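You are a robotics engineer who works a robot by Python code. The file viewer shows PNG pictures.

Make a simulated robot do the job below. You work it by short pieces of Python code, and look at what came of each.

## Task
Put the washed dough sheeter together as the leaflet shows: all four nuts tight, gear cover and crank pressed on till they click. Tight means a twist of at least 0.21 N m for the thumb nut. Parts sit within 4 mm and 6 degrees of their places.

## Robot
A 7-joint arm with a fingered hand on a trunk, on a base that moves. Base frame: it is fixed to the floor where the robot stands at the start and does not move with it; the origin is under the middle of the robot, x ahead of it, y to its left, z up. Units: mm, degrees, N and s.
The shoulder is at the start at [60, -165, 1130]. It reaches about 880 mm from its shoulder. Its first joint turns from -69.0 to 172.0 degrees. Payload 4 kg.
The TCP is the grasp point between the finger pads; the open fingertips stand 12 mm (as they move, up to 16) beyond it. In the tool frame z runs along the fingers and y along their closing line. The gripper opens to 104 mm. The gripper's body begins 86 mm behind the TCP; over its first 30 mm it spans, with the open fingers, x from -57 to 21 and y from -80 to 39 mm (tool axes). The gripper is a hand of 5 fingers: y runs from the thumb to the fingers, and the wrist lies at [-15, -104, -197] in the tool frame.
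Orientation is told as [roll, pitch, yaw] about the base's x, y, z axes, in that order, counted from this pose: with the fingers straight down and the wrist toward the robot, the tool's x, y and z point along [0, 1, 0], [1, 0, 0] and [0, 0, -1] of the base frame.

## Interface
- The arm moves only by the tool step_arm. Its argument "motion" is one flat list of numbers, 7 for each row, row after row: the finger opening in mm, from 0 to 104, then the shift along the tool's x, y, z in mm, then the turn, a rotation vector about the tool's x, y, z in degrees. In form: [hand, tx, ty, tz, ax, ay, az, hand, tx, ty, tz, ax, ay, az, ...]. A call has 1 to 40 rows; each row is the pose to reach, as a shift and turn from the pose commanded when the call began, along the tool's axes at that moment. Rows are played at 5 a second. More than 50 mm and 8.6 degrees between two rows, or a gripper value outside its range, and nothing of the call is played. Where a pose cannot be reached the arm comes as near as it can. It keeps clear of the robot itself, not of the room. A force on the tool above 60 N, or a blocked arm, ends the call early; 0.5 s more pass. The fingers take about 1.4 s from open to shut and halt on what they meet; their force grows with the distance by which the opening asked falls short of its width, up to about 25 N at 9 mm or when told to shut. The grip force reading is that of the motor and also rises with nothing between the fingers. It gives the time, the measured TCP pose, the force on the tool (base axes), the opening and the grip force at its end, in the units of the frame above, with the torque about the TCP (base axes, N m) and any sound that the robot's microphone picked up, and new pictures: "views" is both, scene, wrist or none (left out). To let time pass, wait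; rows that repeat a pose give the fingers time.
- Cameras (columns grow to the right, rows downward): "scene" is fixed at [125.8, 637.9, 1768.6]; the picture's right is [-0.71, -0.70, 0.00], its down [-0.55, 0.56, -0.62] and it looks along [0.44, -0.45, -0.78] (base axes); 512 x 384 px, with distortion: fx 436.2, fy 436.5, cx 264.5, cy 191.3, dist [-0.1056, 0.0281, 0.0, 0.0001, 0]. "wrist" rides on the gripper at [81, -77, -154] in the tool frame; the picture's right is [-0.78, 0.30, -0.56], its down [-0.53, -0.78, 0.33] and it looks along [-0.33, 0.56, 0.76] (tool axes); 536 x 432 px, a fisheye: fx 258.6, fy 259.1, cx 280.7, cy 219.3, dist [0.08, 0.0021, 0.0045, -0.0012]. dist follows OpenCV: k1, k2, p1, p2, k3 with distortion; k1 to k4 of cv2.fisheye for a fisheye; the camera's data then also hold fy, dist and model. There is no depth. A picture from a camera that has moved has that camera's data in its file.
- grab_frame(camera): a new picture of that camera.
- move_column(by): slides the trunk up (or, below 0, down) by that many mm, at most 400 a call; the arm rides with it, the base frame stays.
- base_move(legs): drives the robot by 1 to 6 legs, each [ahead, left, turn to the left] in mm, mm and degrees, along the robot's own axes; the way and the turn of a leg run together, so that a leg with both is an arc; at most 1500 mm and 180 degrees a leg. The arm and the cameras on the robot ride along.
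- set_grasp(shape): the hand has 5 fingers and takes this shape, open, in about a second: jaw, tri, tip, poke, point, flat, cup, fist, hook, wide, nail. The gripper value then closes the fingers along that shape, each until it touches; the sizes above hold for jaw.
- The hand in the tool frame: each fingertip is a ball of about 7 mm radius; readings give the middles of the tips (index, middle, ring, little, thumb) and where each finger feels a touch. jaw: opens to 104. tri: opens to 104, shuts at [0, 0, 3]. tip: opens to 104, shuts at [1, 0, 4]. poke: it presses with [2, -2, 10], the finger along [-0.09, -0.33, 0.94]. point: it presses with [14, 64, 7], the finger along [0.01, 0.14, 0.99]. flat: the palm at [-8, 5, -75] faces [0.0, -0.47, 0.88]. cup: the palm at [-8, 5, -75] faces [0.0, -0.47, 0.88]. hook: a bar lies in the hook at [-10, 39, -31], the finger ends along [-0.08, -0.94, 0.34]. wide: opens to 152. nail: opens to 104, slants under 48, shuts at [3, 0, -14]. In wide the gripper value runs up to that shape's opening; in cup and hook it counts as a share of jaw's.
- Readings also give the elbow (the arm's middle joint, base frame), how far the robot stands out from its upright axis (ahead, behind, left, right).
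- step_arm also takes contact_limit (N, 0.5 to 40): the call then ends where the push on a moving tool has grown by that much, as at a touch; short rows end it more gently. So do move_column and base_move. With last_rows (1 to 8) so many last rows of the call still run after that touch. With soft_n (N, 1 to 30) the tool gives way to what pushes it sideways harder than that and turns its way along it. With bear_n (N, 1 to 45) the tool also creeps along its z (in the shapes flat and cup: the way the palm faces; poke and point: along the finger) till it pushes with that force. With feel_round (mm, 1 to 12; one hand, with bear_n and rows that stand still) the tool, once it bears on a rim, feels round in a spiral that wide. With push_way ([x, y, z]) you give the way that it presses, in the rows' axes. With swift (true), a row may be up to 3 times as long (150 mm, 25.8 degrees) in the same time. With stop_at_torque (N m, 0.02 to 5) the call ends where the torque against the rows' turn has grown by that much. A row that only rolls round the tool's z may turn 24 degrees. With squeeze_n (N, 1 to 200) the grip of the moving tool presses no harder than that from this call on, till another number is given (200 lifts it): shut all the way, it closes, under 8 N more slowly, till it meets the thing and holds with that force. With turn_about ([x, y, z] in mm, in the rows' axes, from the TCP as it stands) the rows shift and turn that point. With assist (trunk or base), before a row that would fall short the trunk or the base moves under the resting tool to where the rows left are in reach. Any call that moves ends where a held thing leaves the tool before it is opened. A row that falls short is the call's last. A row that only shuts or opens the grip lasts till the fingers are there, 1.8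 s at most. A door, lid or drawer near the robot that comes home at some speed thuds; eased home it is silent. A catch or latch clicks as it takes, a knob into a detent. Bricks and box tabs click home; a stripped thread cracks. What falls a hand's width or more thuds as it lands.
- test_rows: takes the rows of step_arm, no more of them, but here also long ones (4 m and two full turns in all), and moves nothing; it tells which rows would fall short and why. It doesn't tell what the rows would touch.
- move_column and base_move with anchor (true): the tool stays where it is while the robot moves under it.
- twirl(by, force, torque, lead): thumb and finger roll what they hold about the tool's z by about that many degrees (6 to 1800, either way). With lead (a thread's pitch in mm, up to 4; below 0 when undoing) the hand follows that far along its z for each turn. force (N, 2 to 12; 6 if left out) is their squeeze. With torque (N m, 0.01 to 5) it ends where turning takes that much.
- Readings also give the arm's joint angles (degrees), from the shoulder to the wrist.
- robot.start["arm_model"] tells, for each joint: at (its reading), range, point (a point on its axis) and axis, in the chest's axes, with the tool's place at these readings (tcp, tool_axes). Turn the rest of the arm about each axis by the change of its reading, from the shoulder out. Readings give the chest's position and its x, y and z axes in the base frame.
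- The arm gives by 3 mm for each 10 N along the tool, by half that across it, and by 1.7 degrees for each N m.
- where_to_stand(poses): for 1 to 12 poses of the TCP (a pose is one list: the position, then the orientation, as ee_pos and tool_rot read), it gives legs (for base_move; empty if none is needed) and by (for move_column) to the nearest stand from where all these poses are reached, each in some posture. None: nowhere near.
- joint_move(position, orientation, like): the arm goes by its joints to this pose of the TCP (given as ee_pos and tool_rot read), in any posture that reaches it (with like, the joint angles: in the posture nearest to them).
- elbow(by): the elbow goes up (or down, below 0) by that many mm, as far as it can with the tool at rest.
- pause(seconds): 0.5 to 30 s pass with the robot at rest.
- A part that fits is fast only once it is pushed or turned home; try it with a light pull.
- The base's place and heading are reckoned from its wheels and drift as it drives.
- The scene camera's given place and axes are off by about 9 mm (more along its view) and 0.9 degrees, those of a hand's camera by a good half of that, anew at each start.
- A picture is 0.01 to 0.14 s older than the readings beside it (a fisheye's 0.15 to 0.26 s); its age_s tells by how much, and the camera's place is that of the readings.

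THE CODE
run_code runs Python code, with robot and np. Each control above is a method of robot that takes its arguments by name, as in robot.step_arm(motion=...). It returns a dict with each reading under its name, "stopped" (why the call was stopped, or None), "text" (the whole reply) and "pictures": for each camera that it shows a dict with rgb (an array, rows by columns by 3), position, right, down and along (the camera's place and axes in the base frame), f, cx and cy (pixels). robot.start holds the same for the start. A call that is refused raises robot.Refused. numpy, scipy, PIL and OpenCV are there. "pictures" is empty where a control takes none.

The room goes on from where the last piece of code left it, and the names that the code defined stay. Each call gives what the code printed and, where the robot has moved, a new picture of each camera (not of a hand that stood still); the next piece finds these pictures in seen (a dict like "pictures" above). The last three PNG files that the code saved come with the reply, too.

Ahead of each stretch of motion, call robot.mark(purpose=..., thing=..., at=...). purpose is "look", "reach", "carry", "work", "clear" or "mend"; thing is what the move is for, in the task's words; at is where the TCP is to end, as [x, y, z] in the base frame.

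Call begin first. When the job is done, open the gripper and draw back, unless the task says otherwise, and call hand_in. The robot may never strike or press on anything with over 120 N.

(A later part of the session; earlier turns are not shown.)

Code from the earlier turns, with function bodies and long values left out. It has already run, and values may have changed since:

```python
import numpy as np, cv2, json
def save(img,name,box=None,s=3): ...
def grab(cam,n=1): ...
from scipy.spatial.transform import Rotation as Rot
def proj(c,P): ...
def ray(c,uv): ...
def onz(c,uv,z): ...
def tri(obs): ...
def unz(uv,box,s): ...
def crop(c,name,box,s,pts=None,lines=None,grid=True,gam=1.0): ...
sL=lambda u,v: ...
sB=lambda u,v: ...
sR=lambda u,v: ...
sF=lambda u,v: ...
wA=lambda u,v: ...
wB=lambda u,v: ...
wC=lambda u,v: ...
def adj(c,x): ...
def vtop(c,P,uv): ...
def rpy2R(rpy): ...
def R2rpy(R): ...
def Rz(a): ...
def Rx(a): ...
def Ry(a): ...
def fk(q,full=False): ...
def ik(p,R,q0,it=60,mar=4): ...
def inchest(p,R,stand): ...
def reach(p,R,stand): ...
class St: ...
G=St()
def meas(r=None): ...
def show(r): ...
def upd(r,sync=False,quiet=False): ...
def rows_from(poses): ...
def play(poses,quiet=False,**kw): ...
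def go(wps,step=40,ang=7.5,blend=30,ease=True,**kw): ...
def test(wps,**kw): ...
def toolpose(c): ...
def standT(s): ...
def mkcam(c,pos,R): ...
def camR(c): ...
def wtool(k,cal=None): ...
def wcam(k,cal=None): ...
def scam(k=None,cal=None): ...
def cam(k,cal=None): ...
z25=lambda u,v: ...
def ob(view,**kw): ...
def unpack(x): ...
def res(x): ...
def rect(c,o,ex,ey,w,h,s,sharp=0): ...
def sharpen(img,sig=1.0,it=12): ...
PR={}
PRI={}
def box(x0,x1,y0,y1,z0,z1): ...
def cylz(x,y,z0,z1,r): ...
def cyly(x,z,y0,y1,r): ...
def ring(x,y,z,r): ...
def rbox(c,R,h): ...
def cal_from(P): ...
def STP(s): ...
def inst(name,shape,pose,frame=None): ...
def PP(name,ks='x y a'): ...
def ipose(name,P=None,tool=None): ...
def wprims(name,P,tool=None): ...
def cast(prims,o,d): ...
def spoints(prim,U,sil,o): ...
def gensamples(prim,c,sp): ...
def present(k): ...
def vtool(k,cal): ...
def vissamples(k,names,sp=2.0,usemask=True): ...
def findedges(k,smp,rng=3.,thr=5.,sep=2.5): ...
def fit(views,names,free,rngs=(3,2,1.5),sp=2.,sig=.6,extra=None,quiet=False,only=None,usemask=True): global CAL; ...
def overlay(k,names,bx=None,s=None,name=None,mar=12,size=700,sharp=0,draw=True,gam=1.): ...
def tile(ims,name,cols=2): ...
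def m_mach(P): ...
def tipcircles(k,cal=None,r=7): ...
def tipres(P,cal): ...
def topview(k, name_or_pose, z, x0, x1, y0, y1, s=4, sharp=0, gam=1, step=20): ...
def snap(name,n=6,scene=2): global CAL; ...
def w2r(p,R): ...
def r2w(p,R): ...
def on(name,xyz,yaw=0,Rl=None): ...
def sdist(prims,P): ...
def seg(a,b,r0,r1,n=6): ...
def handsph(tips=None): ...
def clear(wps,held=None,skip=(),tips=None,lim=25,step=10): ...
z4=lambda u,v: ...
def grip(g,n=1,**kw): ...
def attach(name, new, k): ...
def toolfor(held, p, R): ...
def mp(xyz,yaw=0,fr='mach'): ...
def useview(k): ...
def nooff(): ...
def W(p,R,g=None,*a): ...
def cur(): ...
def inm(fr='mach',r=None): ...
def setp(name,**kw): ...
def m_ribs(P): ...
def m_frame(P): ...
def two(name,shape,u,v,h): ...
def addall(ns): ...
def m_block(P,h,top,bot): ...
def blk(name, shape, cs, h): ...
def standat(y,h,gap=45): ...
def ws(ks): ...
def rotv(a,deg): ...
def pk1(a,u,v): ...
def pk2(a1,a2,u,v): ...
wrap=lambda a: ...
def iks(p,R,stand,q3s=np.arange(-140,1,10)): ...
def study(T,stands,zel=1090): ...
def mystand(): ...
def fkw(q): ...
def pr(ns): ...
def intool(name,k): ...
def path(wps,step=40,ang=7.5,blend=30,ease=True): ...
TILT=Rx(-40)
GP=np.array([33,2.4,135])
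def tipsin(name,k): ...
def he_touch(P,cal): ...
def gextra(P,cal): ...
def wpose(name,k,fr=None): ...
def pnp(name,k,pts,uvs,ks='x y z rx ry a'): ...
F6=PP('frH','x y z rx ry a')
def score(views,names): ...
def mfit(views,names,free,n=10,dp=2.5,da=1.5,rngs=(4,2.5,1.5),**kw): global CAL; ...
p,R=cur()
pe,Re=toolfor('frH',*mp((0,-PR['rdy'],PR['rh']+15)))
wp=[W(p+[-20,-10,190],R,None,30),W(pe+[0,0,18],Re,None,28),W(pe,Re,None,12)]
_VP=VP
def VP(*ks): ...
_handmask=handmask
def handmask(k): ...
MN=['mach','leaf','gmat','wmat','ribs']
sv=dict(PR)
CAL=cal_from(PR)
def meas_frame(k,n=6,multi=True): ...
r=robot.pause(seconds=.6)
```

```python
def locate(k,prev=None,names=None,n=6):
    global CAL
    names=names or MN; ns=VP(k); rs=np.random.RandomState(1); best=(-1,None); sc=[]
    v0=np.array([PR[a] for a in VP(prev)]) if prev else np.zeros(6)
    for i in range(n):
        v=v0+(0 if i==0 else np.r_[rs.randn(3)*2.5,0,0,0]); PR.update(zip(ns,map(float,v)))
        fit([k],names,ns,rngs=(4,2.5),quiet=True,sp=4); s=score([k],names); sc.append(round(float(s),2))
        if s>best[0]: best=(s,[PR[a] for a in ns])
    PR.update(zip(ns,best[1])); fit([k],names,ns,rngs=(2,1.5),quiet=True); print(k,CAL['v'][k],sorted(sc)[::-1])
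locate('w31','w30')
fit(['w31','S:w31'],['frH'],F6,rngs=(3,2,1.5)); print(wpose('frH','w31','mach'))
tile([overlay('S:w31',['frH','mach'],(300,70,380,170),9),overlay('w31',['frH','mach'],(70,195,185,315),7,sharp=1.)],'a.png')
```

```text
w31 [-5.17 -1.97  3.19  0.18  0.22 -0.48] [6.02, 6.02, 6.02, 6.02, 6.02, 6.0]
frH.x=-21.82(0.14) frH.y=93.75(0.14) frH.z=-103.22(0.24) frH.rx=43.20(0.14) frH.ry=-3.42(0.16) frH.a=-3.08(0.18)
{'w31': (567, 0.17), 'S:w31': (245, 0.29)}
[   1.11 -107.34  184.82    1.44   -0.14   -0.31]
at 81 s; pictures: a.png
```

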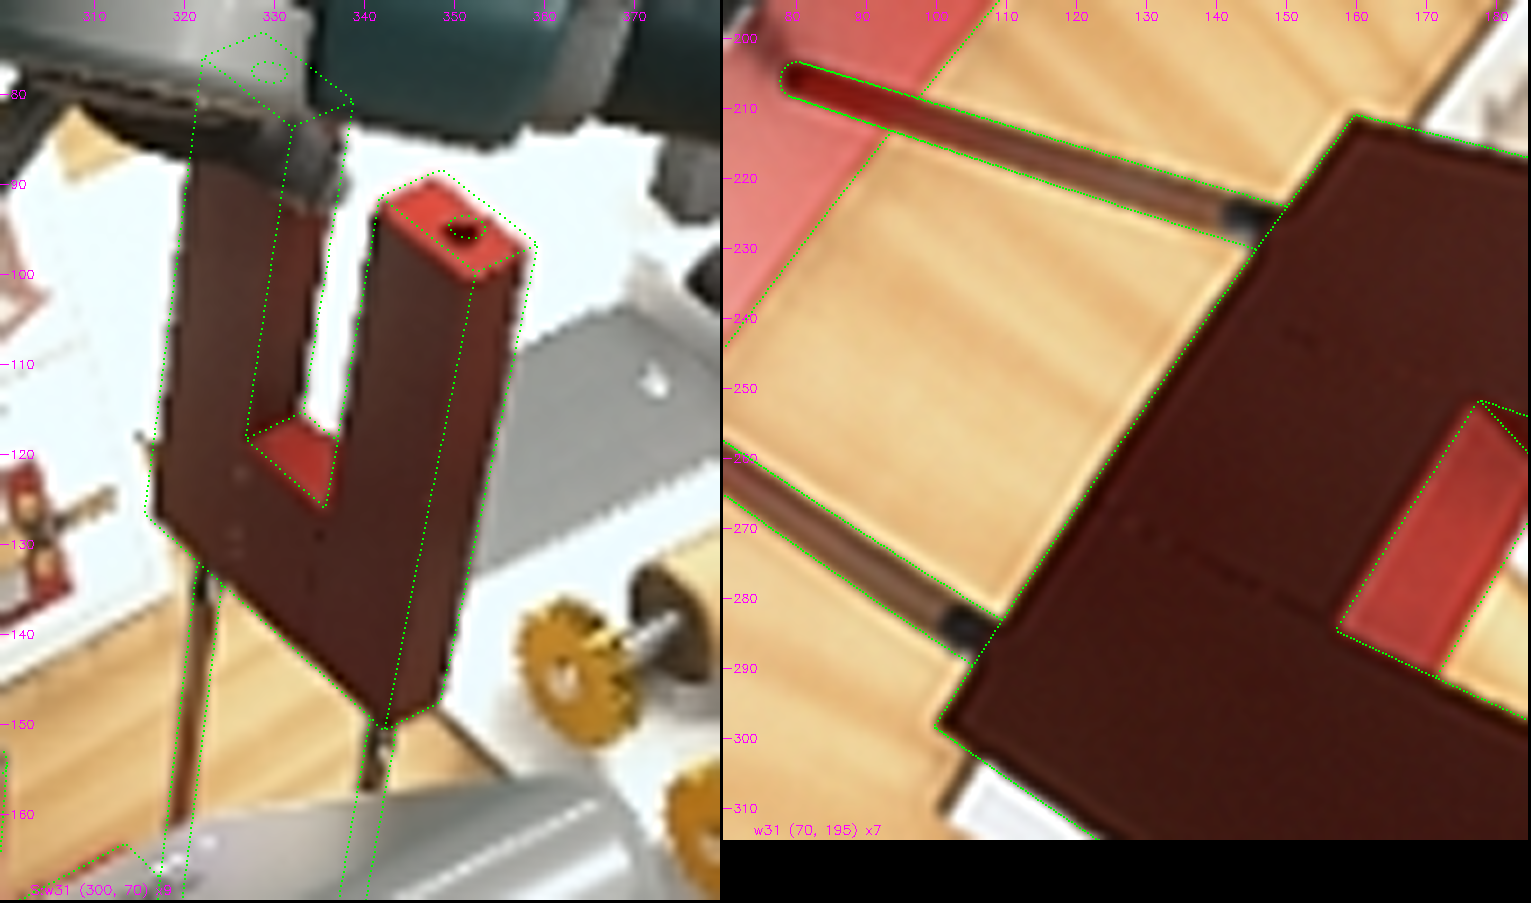

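```python
def shiftm(d,rot=(0,0,0),about=None,p=None,R=None):
    # shift (and turn) the commanded tool pose in the machine's axes
    if p is None: p,R=cur()
    o,Q=ipose('mach'); dR=Q@Rot.from_euler('xyz',rot,degrees=True).as_matrix()@Q.T; a=p if about is None else o+Q@np.array(about,float)
    return a+dR@(p-a)+Q@np.array(d,float),dR@R
useview('w31')
go([W(*shiftm((-1.1,-3.6,-3),(0,.14,.3),about=(1.1,-107.3,184.8)))],step=2.5,ease=False)
r=go([W(*shiftm((0,0,-16)))],step=2,contact_limit=2.5,ease=False); print(inm())
snap('w32',6); locate('w32','w31',n=2); mfit(['w32','S:w32'],['frH'],F6,n=4,dp=1.5,da=1); print(wpose('frH','w32','mach'))
tile([overlay('S:w32',['frH','mach'],(300,70,380,170),9),overlay('w32',['frH','mach'],(70,195,185,315),7,sharp=1.)],'a.png')
```

```text
offset [-5.07 -1.57  4.52] [ 0.25  0.29 -0.49]
time_s:82.0 | ee_pos:[591.2, -16.5, 1149.7] | tool_rot:[-42.1, 4.2, -10.6] | ft_force:[0.0, -0.2, -6.4] | torque:[-0.01, -0.19, 0.01] | finger_gap:26.8 | grip_force:21.2 | joint angles:[147.7, 66.9, -120.4, 119.9, 68.0, -99.9, 24.6]   {'touch': [[8.8, 19.1, 4.7], [-7.8, 17.8, 4.1], None, None, [0.5, -16.8, 3.4]], "joints allow a turn about the tool's z of": [60.0, -120.0]}
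time_s:83.2 | ee_pos:[592.7, -16.8, 1147.7] | tool_rot:[-42.1, 4.2, -10.9] | ft_force:[1.1, -0.6, -3.4] | torque:[-0.05, -0.24, -0.01] | finger_gap:26.9 | grip_force:21.6 | joint angles:[147.3, 67.0, -120.3, 120.1, 67.7, -99.9, 24.8] | STOP: stopped in row 4: the force on the tool changed by as much as was asked; the commanded pose now lies on the row's line, as far along as the tool got {'touch': [[9.4, 18.8, 4.0], [-9.5, 18.1, 2.8], None, None, [0.5, -15.6, 2.1]], "joints allow a turn about the tool's z of": [60.0, -120.0], 'stopped in row 4': "the force on the tool changed by as much as was asked; the commanded pose now lies on the row's line, as far along as the tool got"}
[  38.01 -108.78  313.75  -42.1     4.2     0.5 ]
w32 [-4.77 -1.71  2.64  0.14  0.25 -0.38] [6.05, 6.05]
frH.x=-22.34(0.14) frH.y=91.88(0.14) frH.z=-104.01(0.24) frH.rx=42.44(0.14) frH.ry=-3.31(0.16) frH.a=-2.92(0.18)
{'w32': (569, 0.18), 'S:w32': (235, 0.27)}
scores [np.float32(6.2), np.float32(6.2), np.float32(6.2), np.float32(6.2)]
[  -0.32 -112.07  179.55    0.35    0.08    0.21]
at 83 s; pictures: scene, wrist, a.png
```

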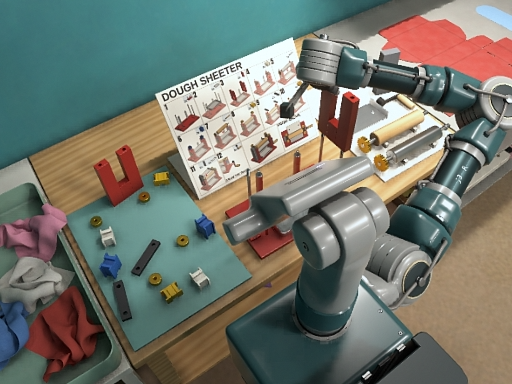

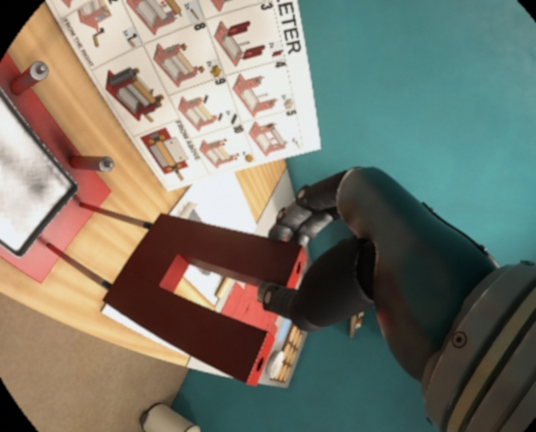

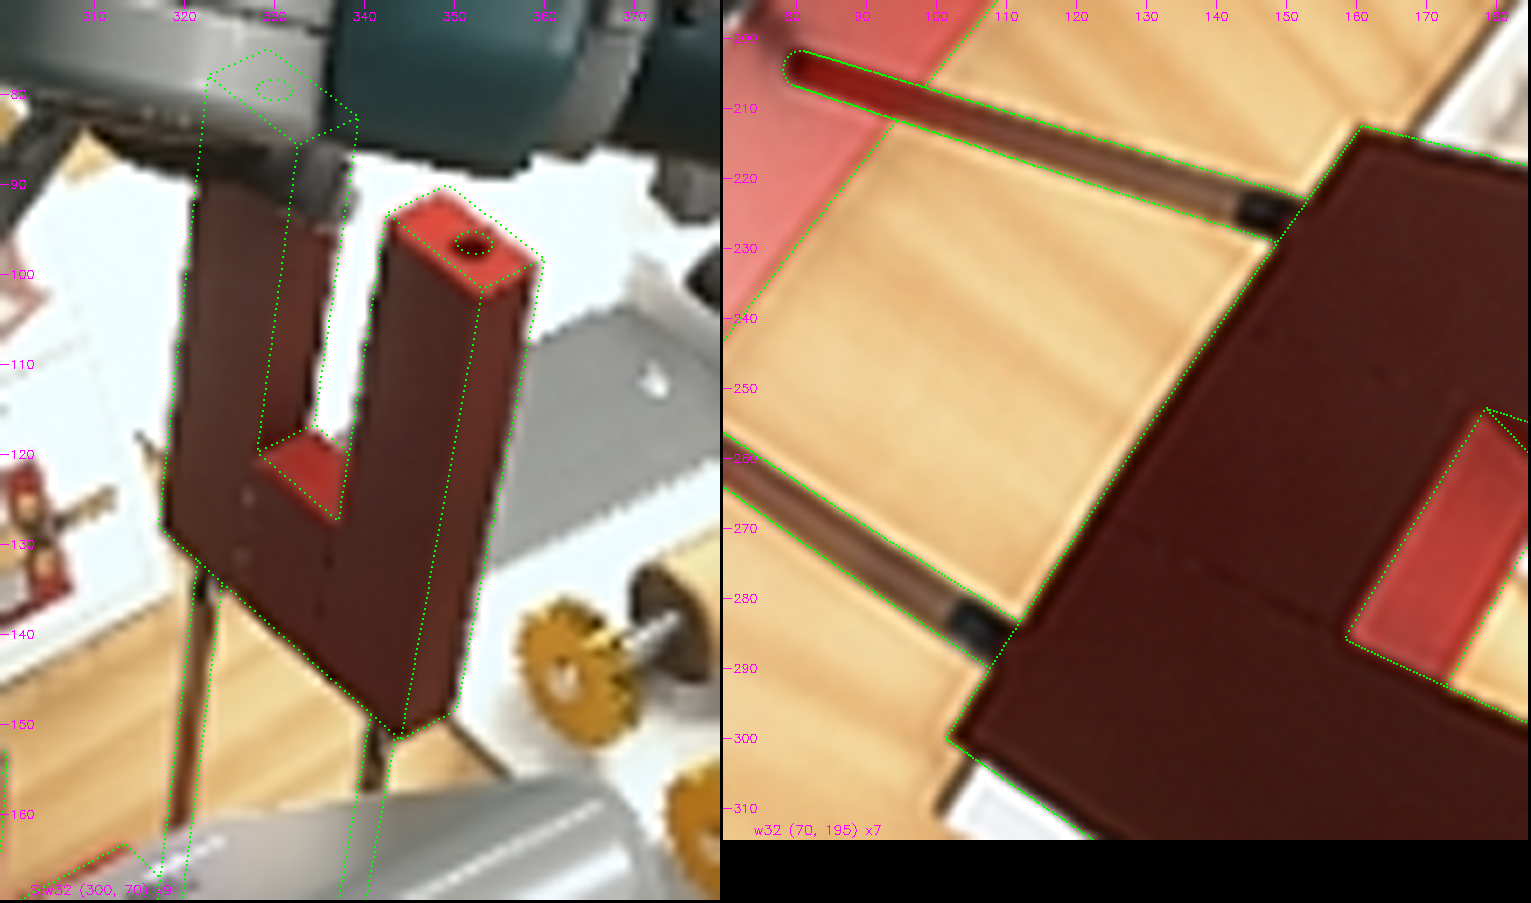

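```python
def around(k,P,half=22,s=9,names=['mach'],**kw):
    q=proj(cam(k),P)[0]; H,W_=cam(k)['rgb'].shape[:2]; x0=int(np.clip(q[0]-half,0,W_-2*half)); y0=int(np.clip(q[1]-half,0,H-2*half))
    return overlay(k,names,(x0,y0,x0+2*half,y0+2*half),s,**kw)
tile([around('w13',mp((-36,110.5,172))[0],26,8,sharp=1.),around('w13',mp((36,110.5,172))[0],26,8,sharp=1.),around('w14',mp((-36,110.5,172))[0],14,15,sharp=1.),around('w14',mp((36,110.5,172))[0],14,15,sharp=1.),around('w30',mp((36,-110.5,172))[0],14,15,sharp=1.),crop(sharpen(cam('w10')['rgb']),None,(160,0,230,60),7),around('w3',mp((36,-110.5,172))[0],14,15,sharp=1.),around('S',mp((36,-110.5,172))[0],8,26)],'a.png',4)
```

```text
at 83 s; pictures: a.png
```

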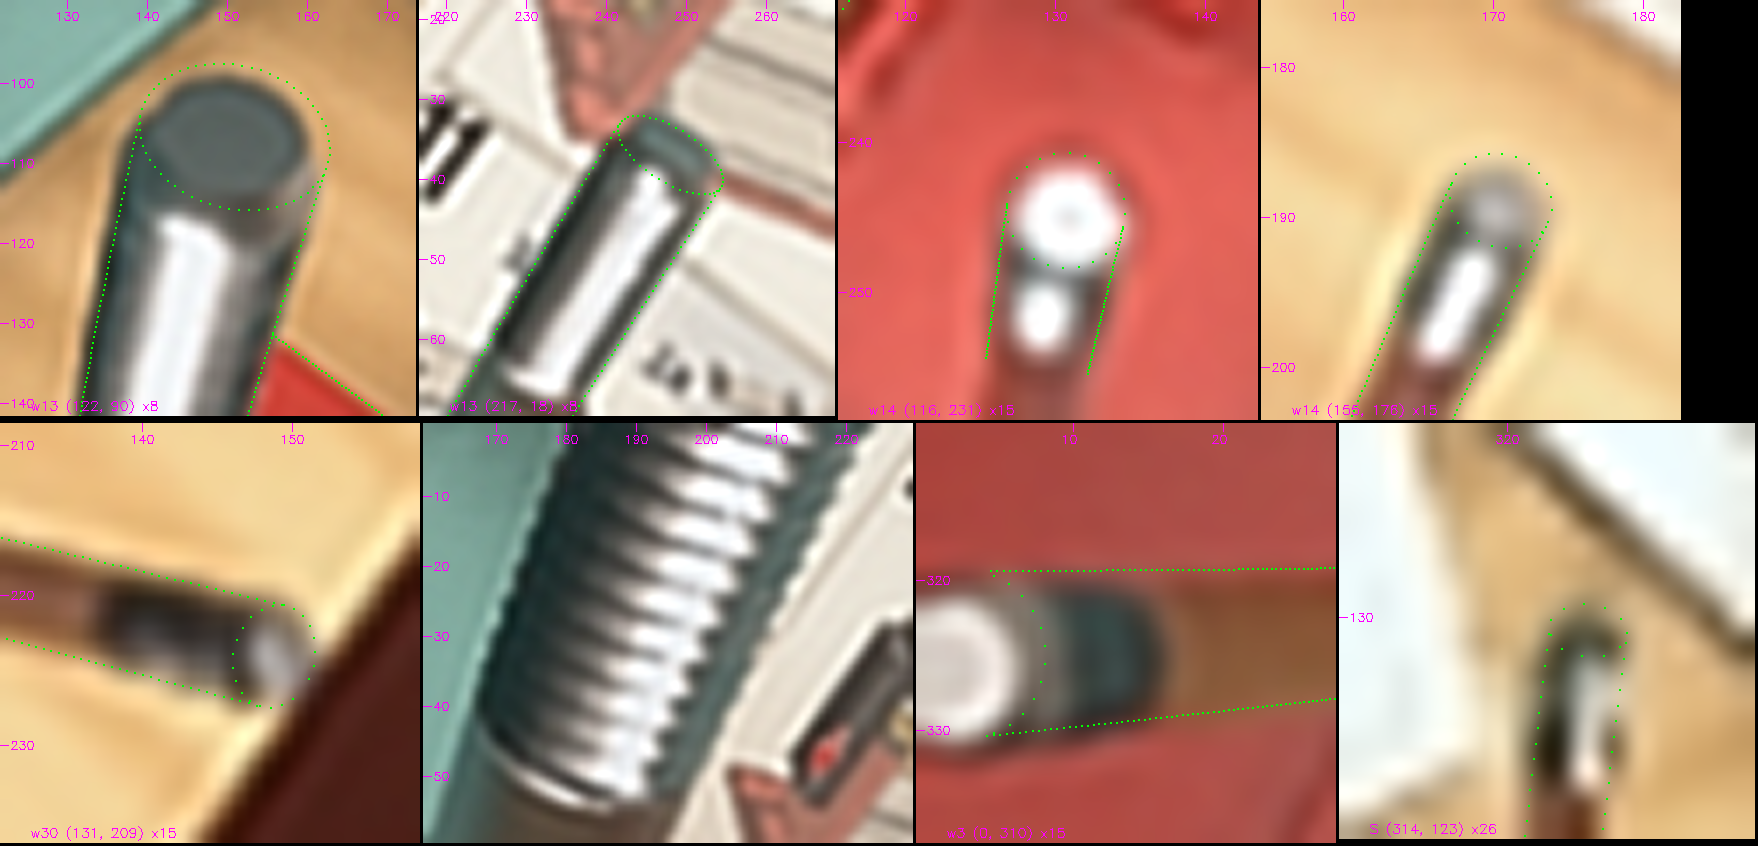

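```python
def solve_at(views,k,shape,pose,free,only=None,rngs=(3,2,1.5),held='frH'):
    inst('tmp',shape,pose,'mach'); sv=list(G.views[k]['inst']); G.views[k]['inst']=[n for n in sv if n!=held]+['tmp']
    fit(views,['tmp'],PP('tmp',free),rngs=rngs,only=only); G.views[k]['inst']=sv
low=lambda k,s:(spoints(wprims('tmp',PR)[s['j']],s['U'],s['S'],None if not s['S'].any() else cam(k)['position'])[:,2]<PR['mach.z']+177+40)
for v in(['w32'],['S:w32']):
    solve_at(v,'w32','frame',[0.2,-113.5,177,.35,.08,.2],'x y a',only=low)
    solve_at(v,'w32','frame',[0.2,-113.5,177,.35,.08,.2],'x y rx ry a')
```

```text
tmp.x=-0.03(0.17) tmp.y=-113.91(0.19) tmp.a=0.81(0.37)
{'w32': (120, 0.16)}
tmp.x=0.03(0.15) tmp.y=-114.03(0.20) tmp.rx=-0.19(0.19) tmp.ry=0.00(0.08) tmp.a=1.00(0.24)
{'w32': (515, 0.16)}
tmp.x=0.38(0.98) tmp.y=-112.61(0.77) tmp.a=0.39(0.98)
{'S:w32': (50, 0.13)}
tmp.x=0.38(0.90) tmp.y=-112.66(0.74) tmp.rx=0.09(0.42) tmp.ry=0.07(0.44) tmp.a=0.40(0.52)
{'S:w32': (243, 0.13)}
at 83 s; pictures: none, as the robot has not moved
```

```python
nooff()
go([W(*shiftm((-.2,2.7,2.5),(0,0,-.6),about=(0,-113,177)))],step=2,ease=False)
r=go([W(*shiftm((0,0,-18)))],step=2,contact_limit=3,ease=False); print(inm())
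snap('w33',6); locate('w33','w32',n=2); mfit(['w33','S:w33'],['frH'],F6,n=4,dp=1.5,da=1); print(wpose('frH','w33','mach'))
tile([overlay('S:w33',['frH','mach'],(300,70,380,170),9),overlay('w33',['frH','mach'],(70,195,185,315),7,sharp=1.)],'a.png')
```

```text
time_s:84.0 | ee_pos:[591.6, -15.0, 1150.9] | tool_rot:[-41.6, 4.4, -11.2] | ft_force:[-0.3, 0.9, -5.3] | torque:[-0.03, -0.14, 0.0] | finger_gap:26.9 | grip_force:21.7 | joint angles:[147.2, 66.4, -120.0, 119.5, 68.5, -100.3, 25.1]   {'touch': [[9.1, 19.1, 3.3], [-7.7, 16.3, 4.3], None, None, [1.4, -16.6, 2.7]], "joints allow a turn about the tool's z of": [60.0, -120.0]}
time_s:85.3 | ee_pos:[592.2, -15.7, 1148.0] | tool_rot:[-41.6, 4.5, -11.2] | ft_force:[0.8, 0.0, -6.3] | torque:[0.0, -0.18, 0.01] | finger_gap:26.7 | grip_force:21.6 | joint angles:[146.9, 66.6, -119.9, 119.7, 68.3, -100.3, 25.2] | STOP: stopped in row 4: the force on the tool changed by as much as was asked; the commanded pose now lies on the row's line, as far along as the tool got {'touch': [[8.9, 18.9, 3.4], [-7.8, 17.8, 3.7], None, None, [0.0, -15.9, 2.9]], "joints allow a turn about the tool's z of": [60.0, -120.0], 'stopped in row 4': "the force on the tool changed by as much as was asked; the commanded pose now lies on the row's line, as far along as the tool got"}
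[  37.3  -107.8   314.05  -41.6     4.5     0.2 ]
w33 [-4.83 -2.07  3.52  0.14  0.32 -0.47] [6.05, 6.04]
frH.x=-21.16(0.15) frH.y=93.43(0.14) frH.z=-103.66(0.25) frH.rx=42.93(0.15) frH.ry=-3.44(0.17) frH.a=-3.47(0.18)
{'w33': (562, 0.2), 'S:w33': (245, 0.39)}
scores [np.float32(6.16), np.float32(6.16), np.float32(6.16), np.float32(6.09)]
[  -0.29 -108.84  179.35    1.24   -0.05   -0.61]
at 85 s; pictures: scene, wrist, a.png
```

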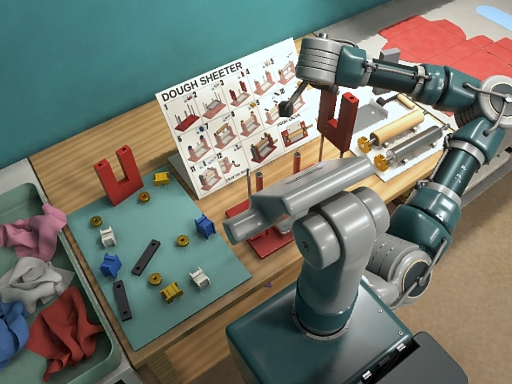

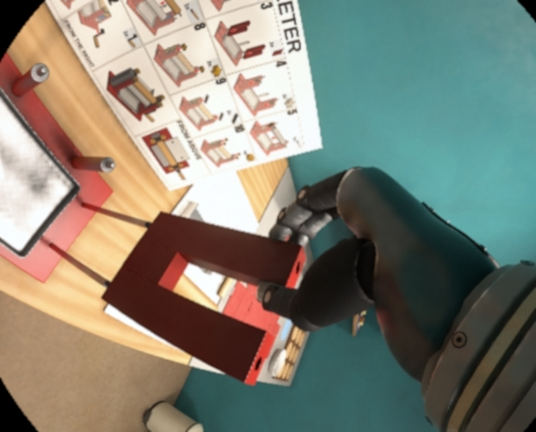

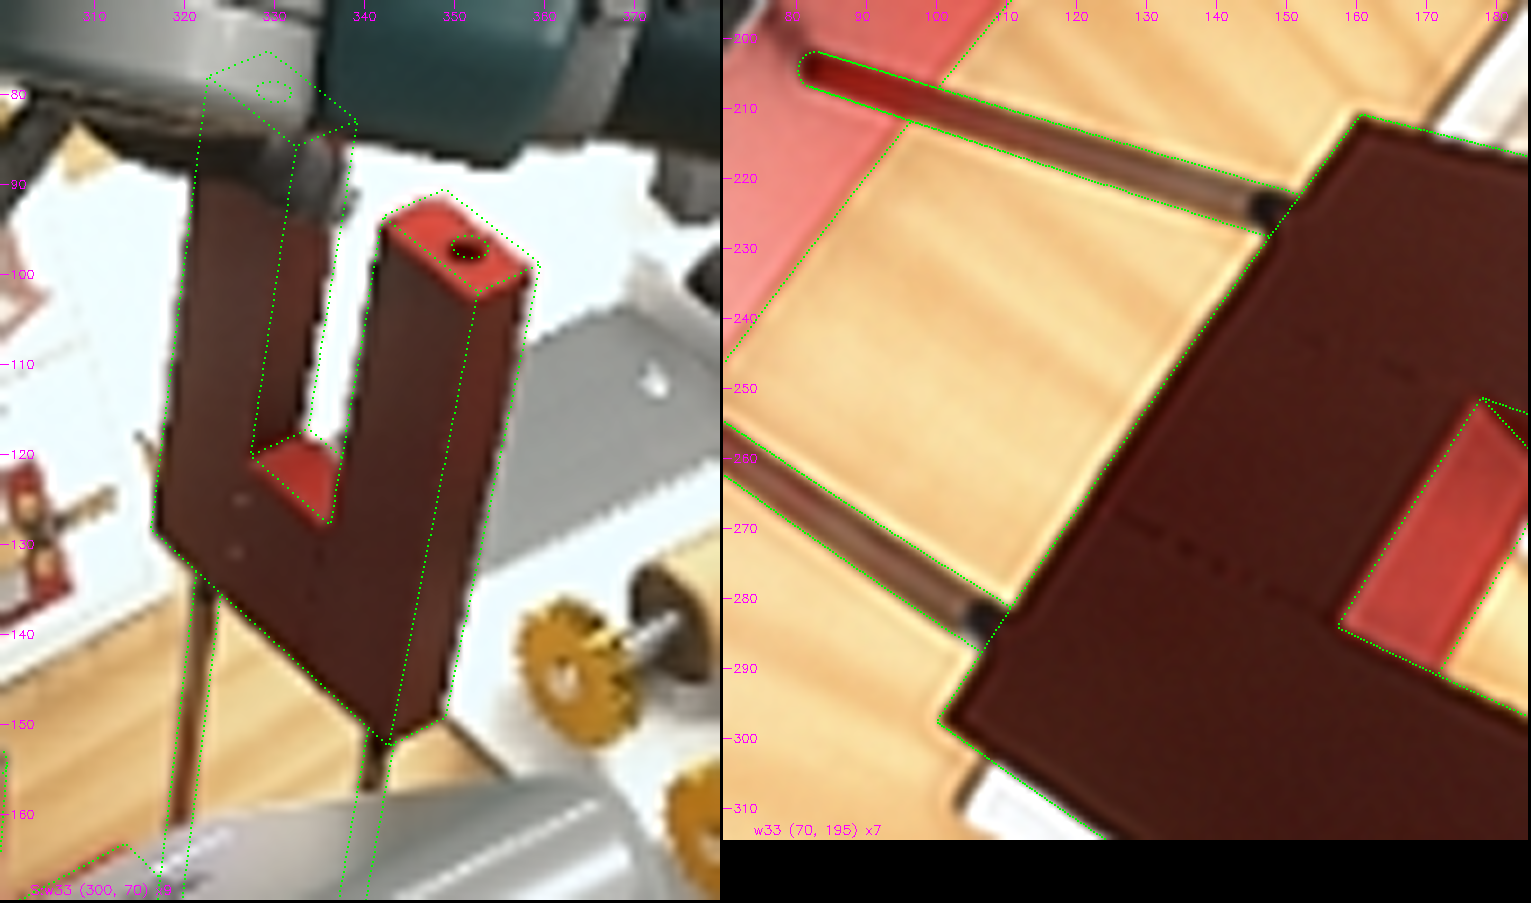

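```python
r=go([W(*shiftm((0,0,-16)))],step=2,contact_limit=4,ease=False); print(inm())
snap('w34',6); locate('w34','w33',n=2); mfit(['w34','S:w34'],['frH'],F6,n=4,dp=1.5,da=1); print(wpose('frH','w34','mach'))
```

```text
time_s:87.2 | ee_pos:[591.5, -15.5, 1131.4] | tool_rot:[-41.6, 4.4, -11.2] | ft_force:[-0.2, -1.1, -5.8] | torque:[-0.06, -0.16, -0.03] | finger_gap:26.9 | grip_force:21.6 | joint angles:[145.4, 67.6, -120.4, 121.4, 66.6, -99.6, 26.8]   {'touch': [[8.1, 19.1, 4.6], [-8.1, 18.1, 4.0], None, None, [0.0, -15.8, 1.9]], "joints allow a turn about the tool's z of": [60.0, -130.0]}
[  36.58 -107.74  297.45  -41.6     4.4     0.2 ]
w34 [-4.84 -1.81  4.74  0.04  0.2  -0.49] [6.04, 6.04]
frH.x=-20.59(0.15) frH.y=92.92(0.14) frH.z=-103.87(0.26) frH.rx=42.64(0.15) frH.ry=-3.36(0.17) frH.a=-3.91(0.18)
{'w34': (569, 0.23), 'S:w34': (240, 0.46)}
scores [np.float32(6.04), np.float32(6.03), np.float32(6.03), np.float32(5.92)]
[   0.32 -109.24  164.39    0.85   -0.49   -0.95]
at 87 s; pictures: scene, wrist
```

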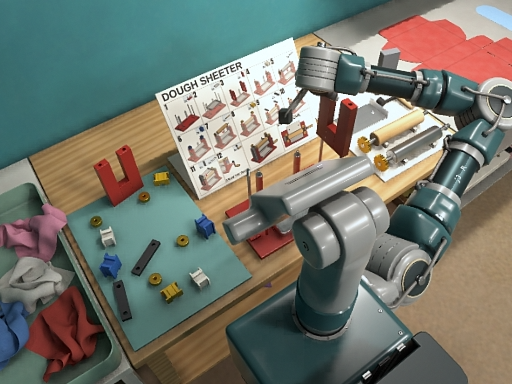

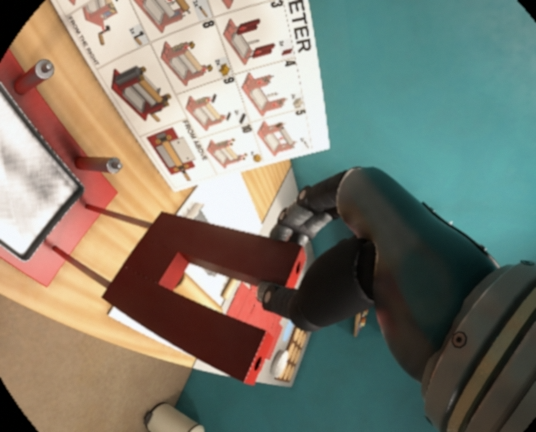

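```python
useview('w34')
a=shiftm((1,1.5,-30)); b=shiftm((1,1.5,-85)); c_=shiftm((1,1.5,-170))
clear([W(*a),W(*c_)],None,lim=40)
r=go([W(*a),W(*b)],step=5,contact_limit=8,ease=False); print(inm(),r['elbow'])
snap('w35',4); locate('w35','w34',n=2); mfit(['w35'],['frH'],F6,n=4,dp=1.5,da=1); print(wpose('frH','w35','mach'))
```

```text
offset [-5.52 -0.94  3.59] [-0.03  0.13 -0.45]
Traceback (most recent call last):
  File "code71", line 4, in <module>
    clear([W(*a),W(*c_)],None,lim=40)
    ~~~~~^^^^^^^^^^^^^^^^^^^^^^^^^^^^
  File "code15", line 43, in clear
    w=wprims(n,PR)
  File "code11", line 46, in wprims
    p,R=ipose(name,P,tool); return [(t,p+R@c,R@Q,h) for t,c,Q,h in PARTS[INST[name][0]](P)]
        ~~~~~^^^^^^^^^^^^^
  File "code11", line 41, in ipose
    tp,tR=tool; tR=tR@R0.T; return tp+tR@p,tR@R
    ^^^^^
TypeError: cannot unpack non-iterable NoneType object
at 87 s; pictures: none, as the robot has not moved
```

```python
clear([W(*a),W(*c_)],'frH',lim=40)
r=go([W(*a),W(*b)],step=5,contact_limit=8,ease=False); print(inm(),r['elbow'])
snap('w35',4); locate('w35','w34',n=2); mfit(['w35'],['frH'],F6,n=4,dp=1.5,da=1); print(wpose('frH','w35','mach'))
```

```text
clearance {'mach/fing': (13.6, '13/18'), 'mach/thumb': (8.0, '13/18'), 'mach/cam': (24.0, '18/18'), 'mach/held': (-4.2, '18/18'), 'ribs/held': (4.8, '17/18'), 'trayM/held': (10.7, '15/18')}
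time_s:91.2 | ee_pos:[594.4, -13.9, 1047.0] | tool_rot:[-41.6, 4.4, -11.2] | ft_force:[-0.2, -0.4, -6.0] | torque:[-0.03, -0.15, -0.01] | finger_gap:27.0 | grip_force:21.5 | joint angles:[137.4, 70.9, -125.8, 127.7, 56.9, -94.8, 35.1]   {'touch': [[9.3, 19.0, 4.5], [-8.0, 17.3, 3.6], None, None, [0.5, -16.3, 1.3]], "joints allow a turn about the tool's z of": [60.0, -150.0]}
[  39.1  -105.6   213.05  -41.6     4.4     0.2 ] [271.5, -75.1, 1212.6]
w35 [-6.3  -2.36  4.65  0.03  0.12 -0.48] [6.04, 6.04]
frH.x=-21.05(0.15) frH.y=92.66(0.14) frH.z=-104.72(0.26) frH.rx=42.54(0.16) frH.ry=-3.66(0.17) frH.a=-3.09(0.19)
{'w35': (572, 0.18)}
scores [np.float32(6.44), np.float32(6.44), np.float32(6.44), np.float32(6.02)]
[   0.53 -109.2    79.41    0.81   -0.23   -0.11]
at 91 s; pictures: scene, wrist
```

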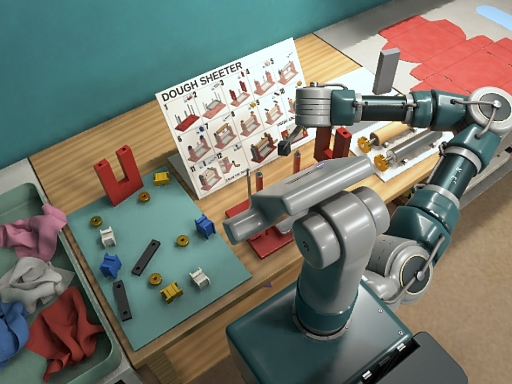

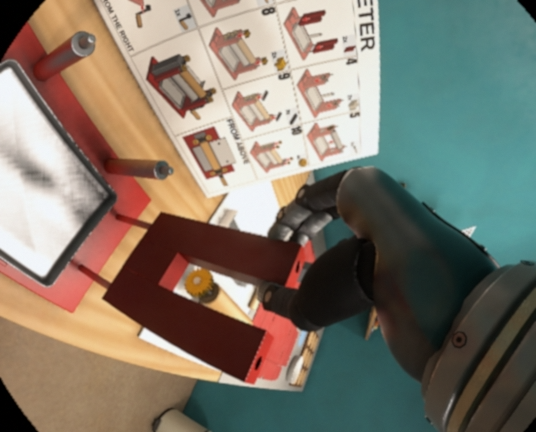

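```python
nooff()
r=go([W(*shiftm((.8,1.2,-66)))],step=14)
if abs(r['ft_force'][2]+6)<2.5:
    r=go([W(*shiftm((0,0,-20)))],step=3,contact_limit=7,ease=False); print(inm(),r['elbow'])
snap('w36',4); locate('w36','w35',n=2); mfit(['w36'],['frH'],F6,n=4,dp=1.5,da=1); print(wpose('frH','w36','mach'))
```

```text
time_s:92.7 | ee_pos:[594.7, -13.9, 981.3] | tool_rot:[-41.7, 4.6, -11.3] | ft_force:[-3.9, 0.4, -5.1] | torque:[-0.04, -0.11, -0.06] | finger_gap:26.9 | grip_force:21.3 | joint angles:[124.3, 72.6, -123.8, 129.5, 47.5, -92.3, 40.6]   {'touch': [[10.2, 17.7, 4.3], [-9.6, 17.4, 3.6], None, None, [-0.4, -17.0, 3.4]], "joints allow a turn about the tool's z of": [60.0, -180.0]}
time_s:94.5 | ee_pos:[594.9, -14.6, 972.4] | tool_rot:[-41.7, 4.5, -11.0] | ft_force:[-4.0, -0.1, -2.3] | torque:[0.01, -0.09, 0.03] | finger_gap:27.8 | grip_force:22.4 | joint angles:[122.7, 72.5, -123.9, 129.5, 46.2, -91.7, 41.5] | STOP: stopped in row 6: the force on the tool changed by as much as was asked; the commanded pose now lies on the row's line, as far along as the tool got {'touch': [[7.7, 17.8, 4.1], [-7.9, 16.9, 4.0], None, None, [0.0, -16.8, 2.1]], "joints allow a turn about the tool's z of": [60.0, -180.0], 'stopped in row 6': "the force on the tool changed by as much as was asked; the commanded pose now lies on the row's line, as far along as the tool got"}
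[  39.73 -106.19  138.45  -41.7     4.5     0.4 ] [285.8, -75.9, 1177.4]
w36 [-5.46 -0.92  1.67 -0.07 -0.01 -0.61] [5.87, 5.85]
frH.x=-22.26(0.15) frH.y=91.32(0.33) frH.z=-105.48(0.35) frH.rx=41.99(0.25) frH.ry=-3.75(0.24) frH.a=-3.11(0.28)
{'w36': (493, 0.14)}
scores [np.float32(6.47), np.float32(6.47), np.float32(6.47), np.float32(3.48)]
[   1.44 -109.7     1.77    0.08   -0.38   -0.12]
at 94 s; pictures: scene, wrist
```

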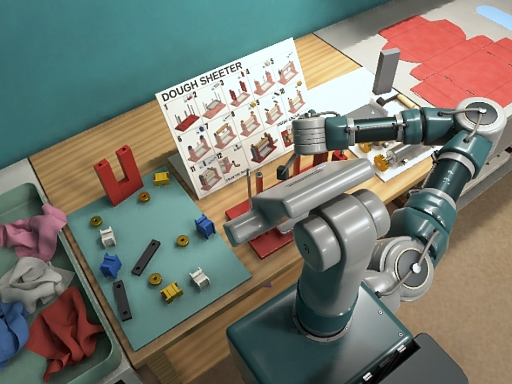

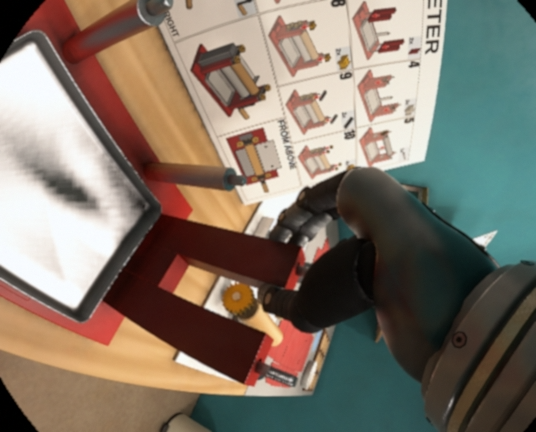

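```python
nooff(); p,R=cur()
robot.mark(purpose='clear',thing='side frame',at=list(map(float,p-60*R[:,2])))
r=grip(42,1)
G.scene=[n for n in G.scene if n!='frH']+['frR']; inst('frR','frame',[0,-PR['rdy'],0,0,0,0],'mach')
pg,Rg=on('fr2',GP+[0,-.5,-1],Rl=TILT)
robot.mark(purpose='reach',thing='side frame',at=list(map(float,pg)))
wp=[W(p-50*R[:,2]+[0,0,10],R,42,20),W(p+[25,70,125],R,42),W(pg-100*Rg[:,2]+[0,0,20],Rg,42),W(pg-48*Rg[:,2],Rg,42,20)]
clear(wp,lim=30); r=go(wp,blend=35); print(r['elbow'])
LML=['mach','gmat','barA','barB','bl2','wh2','ye1','leaf','bl1','wh1','ye2']
snap('w37',6); locate('w37','w27',LML+['fr2'],n=4); fit(['w37','S:w37'],['fr2'],PP('fr2'),rngs=(3,2)); print(tipsin('fr2','w37'))
tile([overlay('w37',['fr2','ye2','nutD','nutC','wh2','leaf'],(60,130,380,420),3,sharp=1.)],'a.png')
```

```text
time_s:96.8 | ee_pos:[592.3, -12.4, 971.8] | tool_rot:[-41.7, 4.7, -11.3] | ft_force:[-0.3, 0.8, -0.1] | torque:[-0.01, 0.03, 0.0] | finger_gap:42.0 | grip_force:0.0 | joint angles:[122.9, 72.7, -123.8, 129.7, 46.4, -91.9, 41.3]   {'mean force': [-0.25, -0.21, -0.75], "joints allow a turn about the tool's z of": [60.0, -180.0]}
clearance {'mach/fing': (22.4, '1/59'), 'mach/thumb': (18.2, '1/59'), 'fr2/fing': (22.9, '59/59'), 'fr2/thumb': (24.0, '59/59'), 'frR/fing': (12.2, '1/59'), 'frR/thumb': (1.8, '1/59')}
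time_s:102.0 | ee_pos:[902.3, 414.1, 996.2] | tool_rot:[-40.1, 0.3, 90.8] | ft_force:[0.0, 0.0, -0.1] | torque:[0.01, -0.03, 0.0] | finger_gap:41.1 | grip_force:0.1 | joint angles:[95.4, 19.6, -93.2, 73.7, 103.0, -38.3, -64.8]   {"joints allow a turn about the tool's z of": [10.0, -120.0]}
[540.2, 105.1, 1157.9]
w37 [ 1.75 -0.63  4.94 -0.13 -0.01 -0.18] [5.22, 5.22, 4.75, 3.34]
fr2.x=935.56(0.16) fr2.y=381.20(0.07) fr2.a=91.21(0.24)
{'w37': (565, 0.18), 'S:w37': (170, 0.33)}
[[ 58.37  31.28 163.21]
 [ 58.68  19.65 173.93]
 [ 24.73  45.08 230.16]
 [ 23.81  40.16 243.09]
 [  2.39  26.16 170.04]]
at 102 s; pictures: scene, wrist, a.png
```

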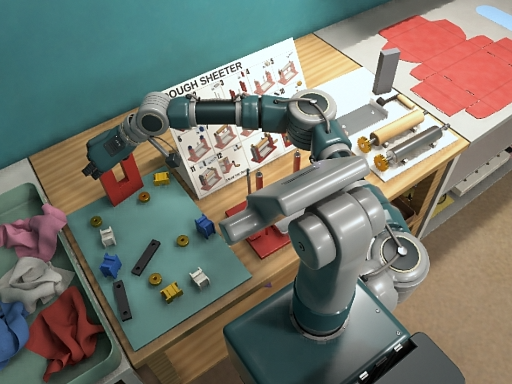

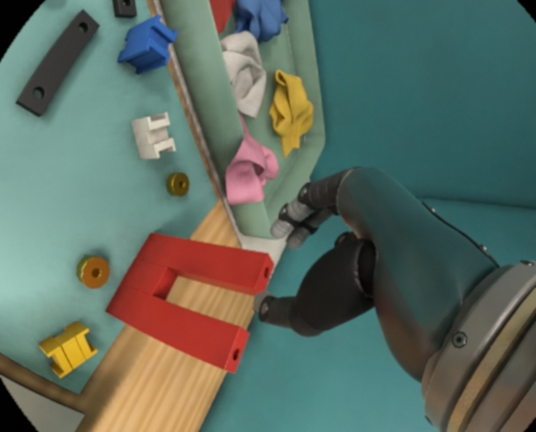

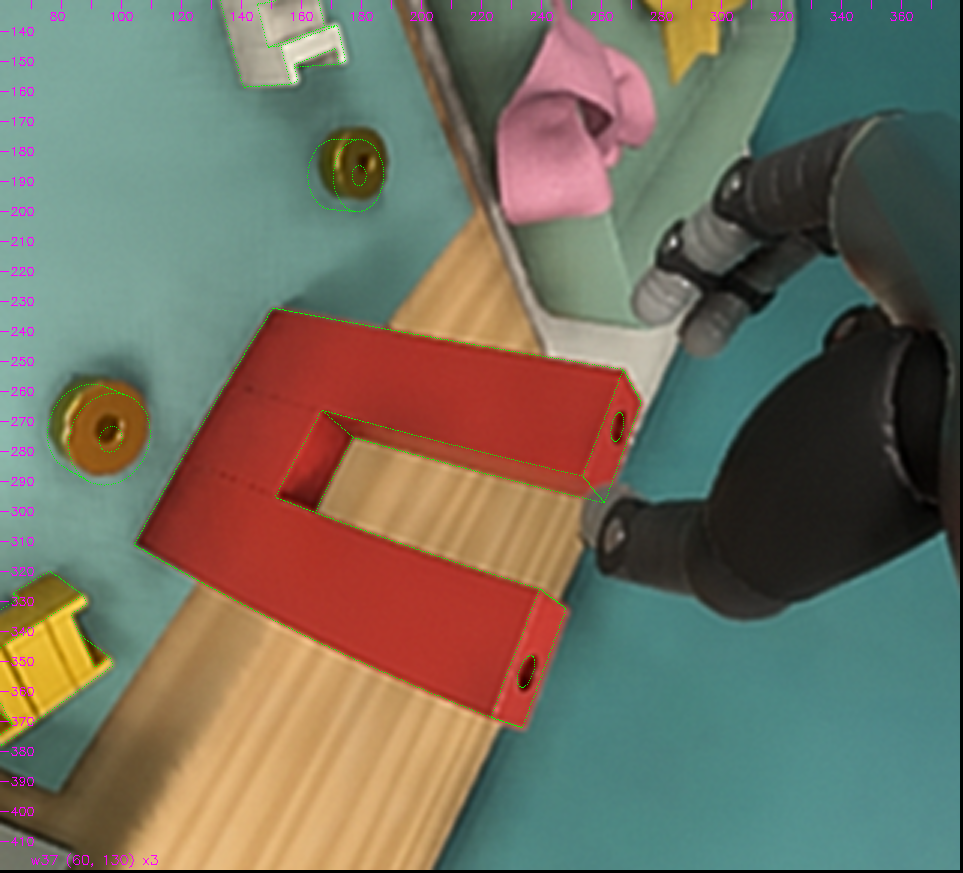

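```python
useview('w37')
r=go([W(*on('fr2',(32.6,2.2,134),Rl=TILT),42)],step=14)
snap('w38',4); locate('w38','w37',LML+['fr2'],n=2); print(tipsin('fr2','w38')[[0,1,4]])
sv=[PR[k] for k in PP('fr2')]; fit(['w38'],['fr2'],PP('fr2'),rngs=(3,2)); print(sv)
tile([overlay('w38',['fr2'],(60,130,380,420),3,sharp=1.)],'a.png')
```

```text
offset [ 4.84 -1.53  1.34] [-0.49 -0.15 -0.63]
time_s:104.2 | ee_pos:[928.8, 414.1, 957.8] | tool_rot:[-40.0, -0.4, 91.2] | ft_force:[0.1, 0.3, 0.7] | torque:[-0.02, 0.01, -0.03] | finger_gap:41.1 | grip_force:0.1 | joint angles:[89.3, 16.0, -90.1, 64.9, 105.2, -38.5, -74.0]   {"joints allow a turn about the tool's z of": [20.0, -70.0]}
w38 [ 2.18  1.8   2.02 -0.19 -0.06 -0.1 ] [5.14, 3.65]
[[ 60.46   5.37 122.58]
 [ 60.74  -6.28 133.28]
 [  4.45  -0.3  128.66]]
fr2.x=935.66(0.14) fr2.y=381.21(0.06) fr2.a=91.36(0.20)
{'w38': (603, 0.21)}
[935.5591820836463, 381.1986496494391, 91.2149066056757]
at 104 s; pictures: scene, wrist, a.png
```

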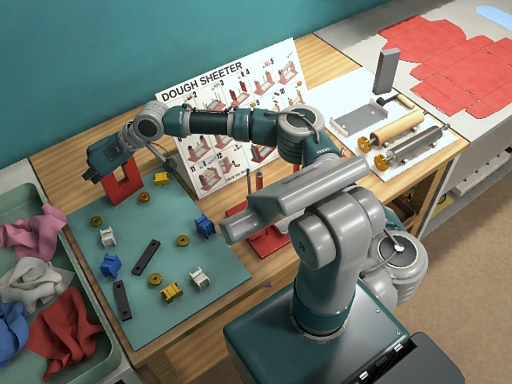

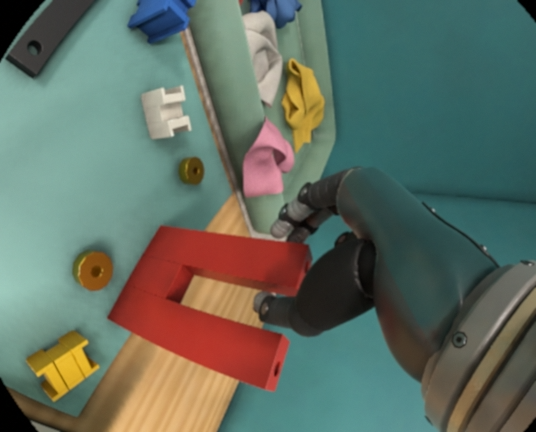

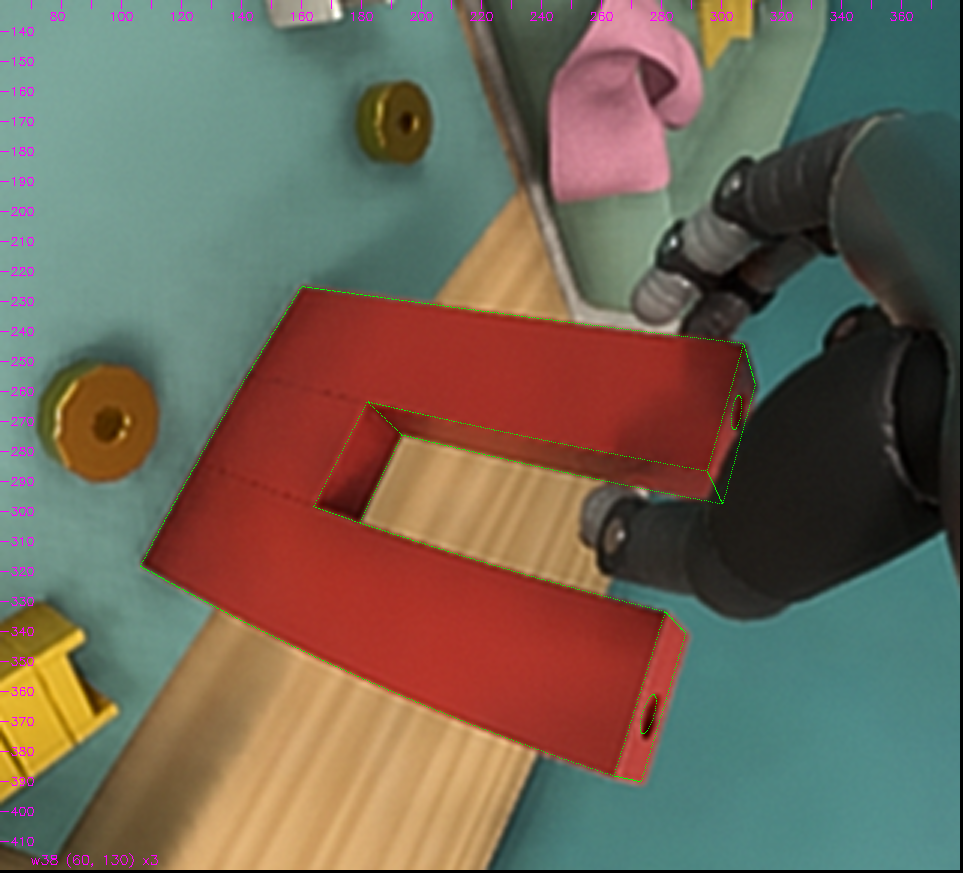

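```python
r=grip(19,4,squeeze_n=24); print(r['fingertips'])
snap('w39',4); locate('w39','w38',LML,n=1)
inst('fr2h','frame',[PR['fr2.'+k] for k in'x y z rx ry a'.split()],'tab'); G.views['w39']['inst']=[n if n!='fr2' else 'fr2h' for n in G.scene]
fit(['w39'],['fr2h'],PP('fr2h'),rngs=(3,2)); print(tipsin('fr2h','w39')[[0,1,4]])
if r['grip_force']>20:
    attach('fr2h','frH','w39'); G.scene=[n for n in G.scene if n!='fr2']; print([round(PR[k],2) for k in F6])
    useview('w39'); p,R=cur()
    robot.mark(purpose='carry',thing='side frame',at=list(map(float,on('mach',(33,112,130))[0])))
    r=go([W(p+[0,0,30],R)],step=10); print(r['fingertips'])
    for k,d in zip(F6,[8,2.7,-2.5,0,-2.7,-2.5]): PR[k]+=d
    snap('w40',4); locate('w40','w39',LML,n=1); mfit(['w40'],['frH'],F6,n=12,dp=3,da=2); print(wpose('frH','w40'),tipsin('frH','w40')[[0,1,4]])
    tile([overlay('w40',['frH'],(60,130,380,420),3,sharp=1.)],'a.png')
```

```text
time_s:106.2 | ee_pos:[929.0, 414.3, 957.5] | tool_rot:[-40.0, -0.4, 91.3] | ft_force:[-0.4, -1.2, -0.9] | torque:[-0.01, 0.0, 0.03] | finger_gap:29.1 | grip_force:24.1 | joint angles:[89.4, 15.9, -90.2, 64.9, 105.1, -38.6, -73.9]   {'mean force': [-0.12, 0.5, -0.11], 'touch': [[8.6, 17.7, 3.1], [-9.9, 18.2, 4.7], None, None, [0.0, -16.3, 3.3]], "joints allow a turn about the tool's z of": [20.0, -70.0]}
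[[8.3, 22.2, 3.4], [-9.9, 22.2, 4.1], [-24.9, -6.3, -65.5], [-37.5, -5.8, -70.4], [-0.2, -20.0, 2.3]]
w39 [ 1.47 -0.2   1.78 -0.22 -0.02 -0.08] [4.93]
fr2h.x=935.76(0.14) fr2h.y=380.82(0.07) fr2h.a=91.37(0.21)
{'w39': (581, 0.25)}
[[ 54.67   6.34 122.39]
 [ 54.64  -8.06 133.55]
 [ 12.45   0.5  128.57]]
[-32.85, 82.02, -101.09, 39.98, 0.17, 0.08]
offset [ 5.01 -2.07 -2.4 ] [-0.31 -0.13 -0.43]
time_s:107.5 | ee_pos:[929.3, 415.3, 990.2] | tool_rot:[-39.7, -0.4, 91.4] | ft_force:[-0.1, 0.1, -5.7] | torque:[0.19, 0.0, 0.0] | finger_gap:27.3 | grip_force:24.0 | joint angles:[91.7, 15.8, -88.9, 64.7, 105.6, -41.3, -72.9]   {'touch': [[8.2, 17.8, 4.1], [-8.0, 17.5, 4.2], None, None, [2.3, -16.3, 2.4]], "joints allow a turn about the tool's z of": [20.0, -60.0]}
[[8.3, 22.2, 3.4], [-8.1, 20.2, 3.7], [-24.6, -3.8, -65.1], [-37.5, -5.8, -70.4], [2.9, -22.1, 2.9]]
w40 [ 1.65 -0.97 -1.07 -0.23 -0.12 -0.16] [4.85]
frH.x=-20.05(0.14) frH.y=90.00(0.16) frH.z=-98.77(0.28) frH.rx=42.45(0.19) frH.ry=-2.58(0.18) frH.a=-6.20(0.22)
{'w40': (581, 0.21)}
scores [np.float32(5.63), np.float32(5.6), np.float32(5.57), np.float32(5.57), np.float32(5.21), np.float32(4.66)]
[927.63 392.7  855.36   2.69  -6.05  88.3 ] [[ 55.07   6.18 120.35]
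 [ 54.84  -6.2  131.29]
 [ 11.68   0.35 129.02]]
at 107 s; pictures: scene, wrist, a.png
```

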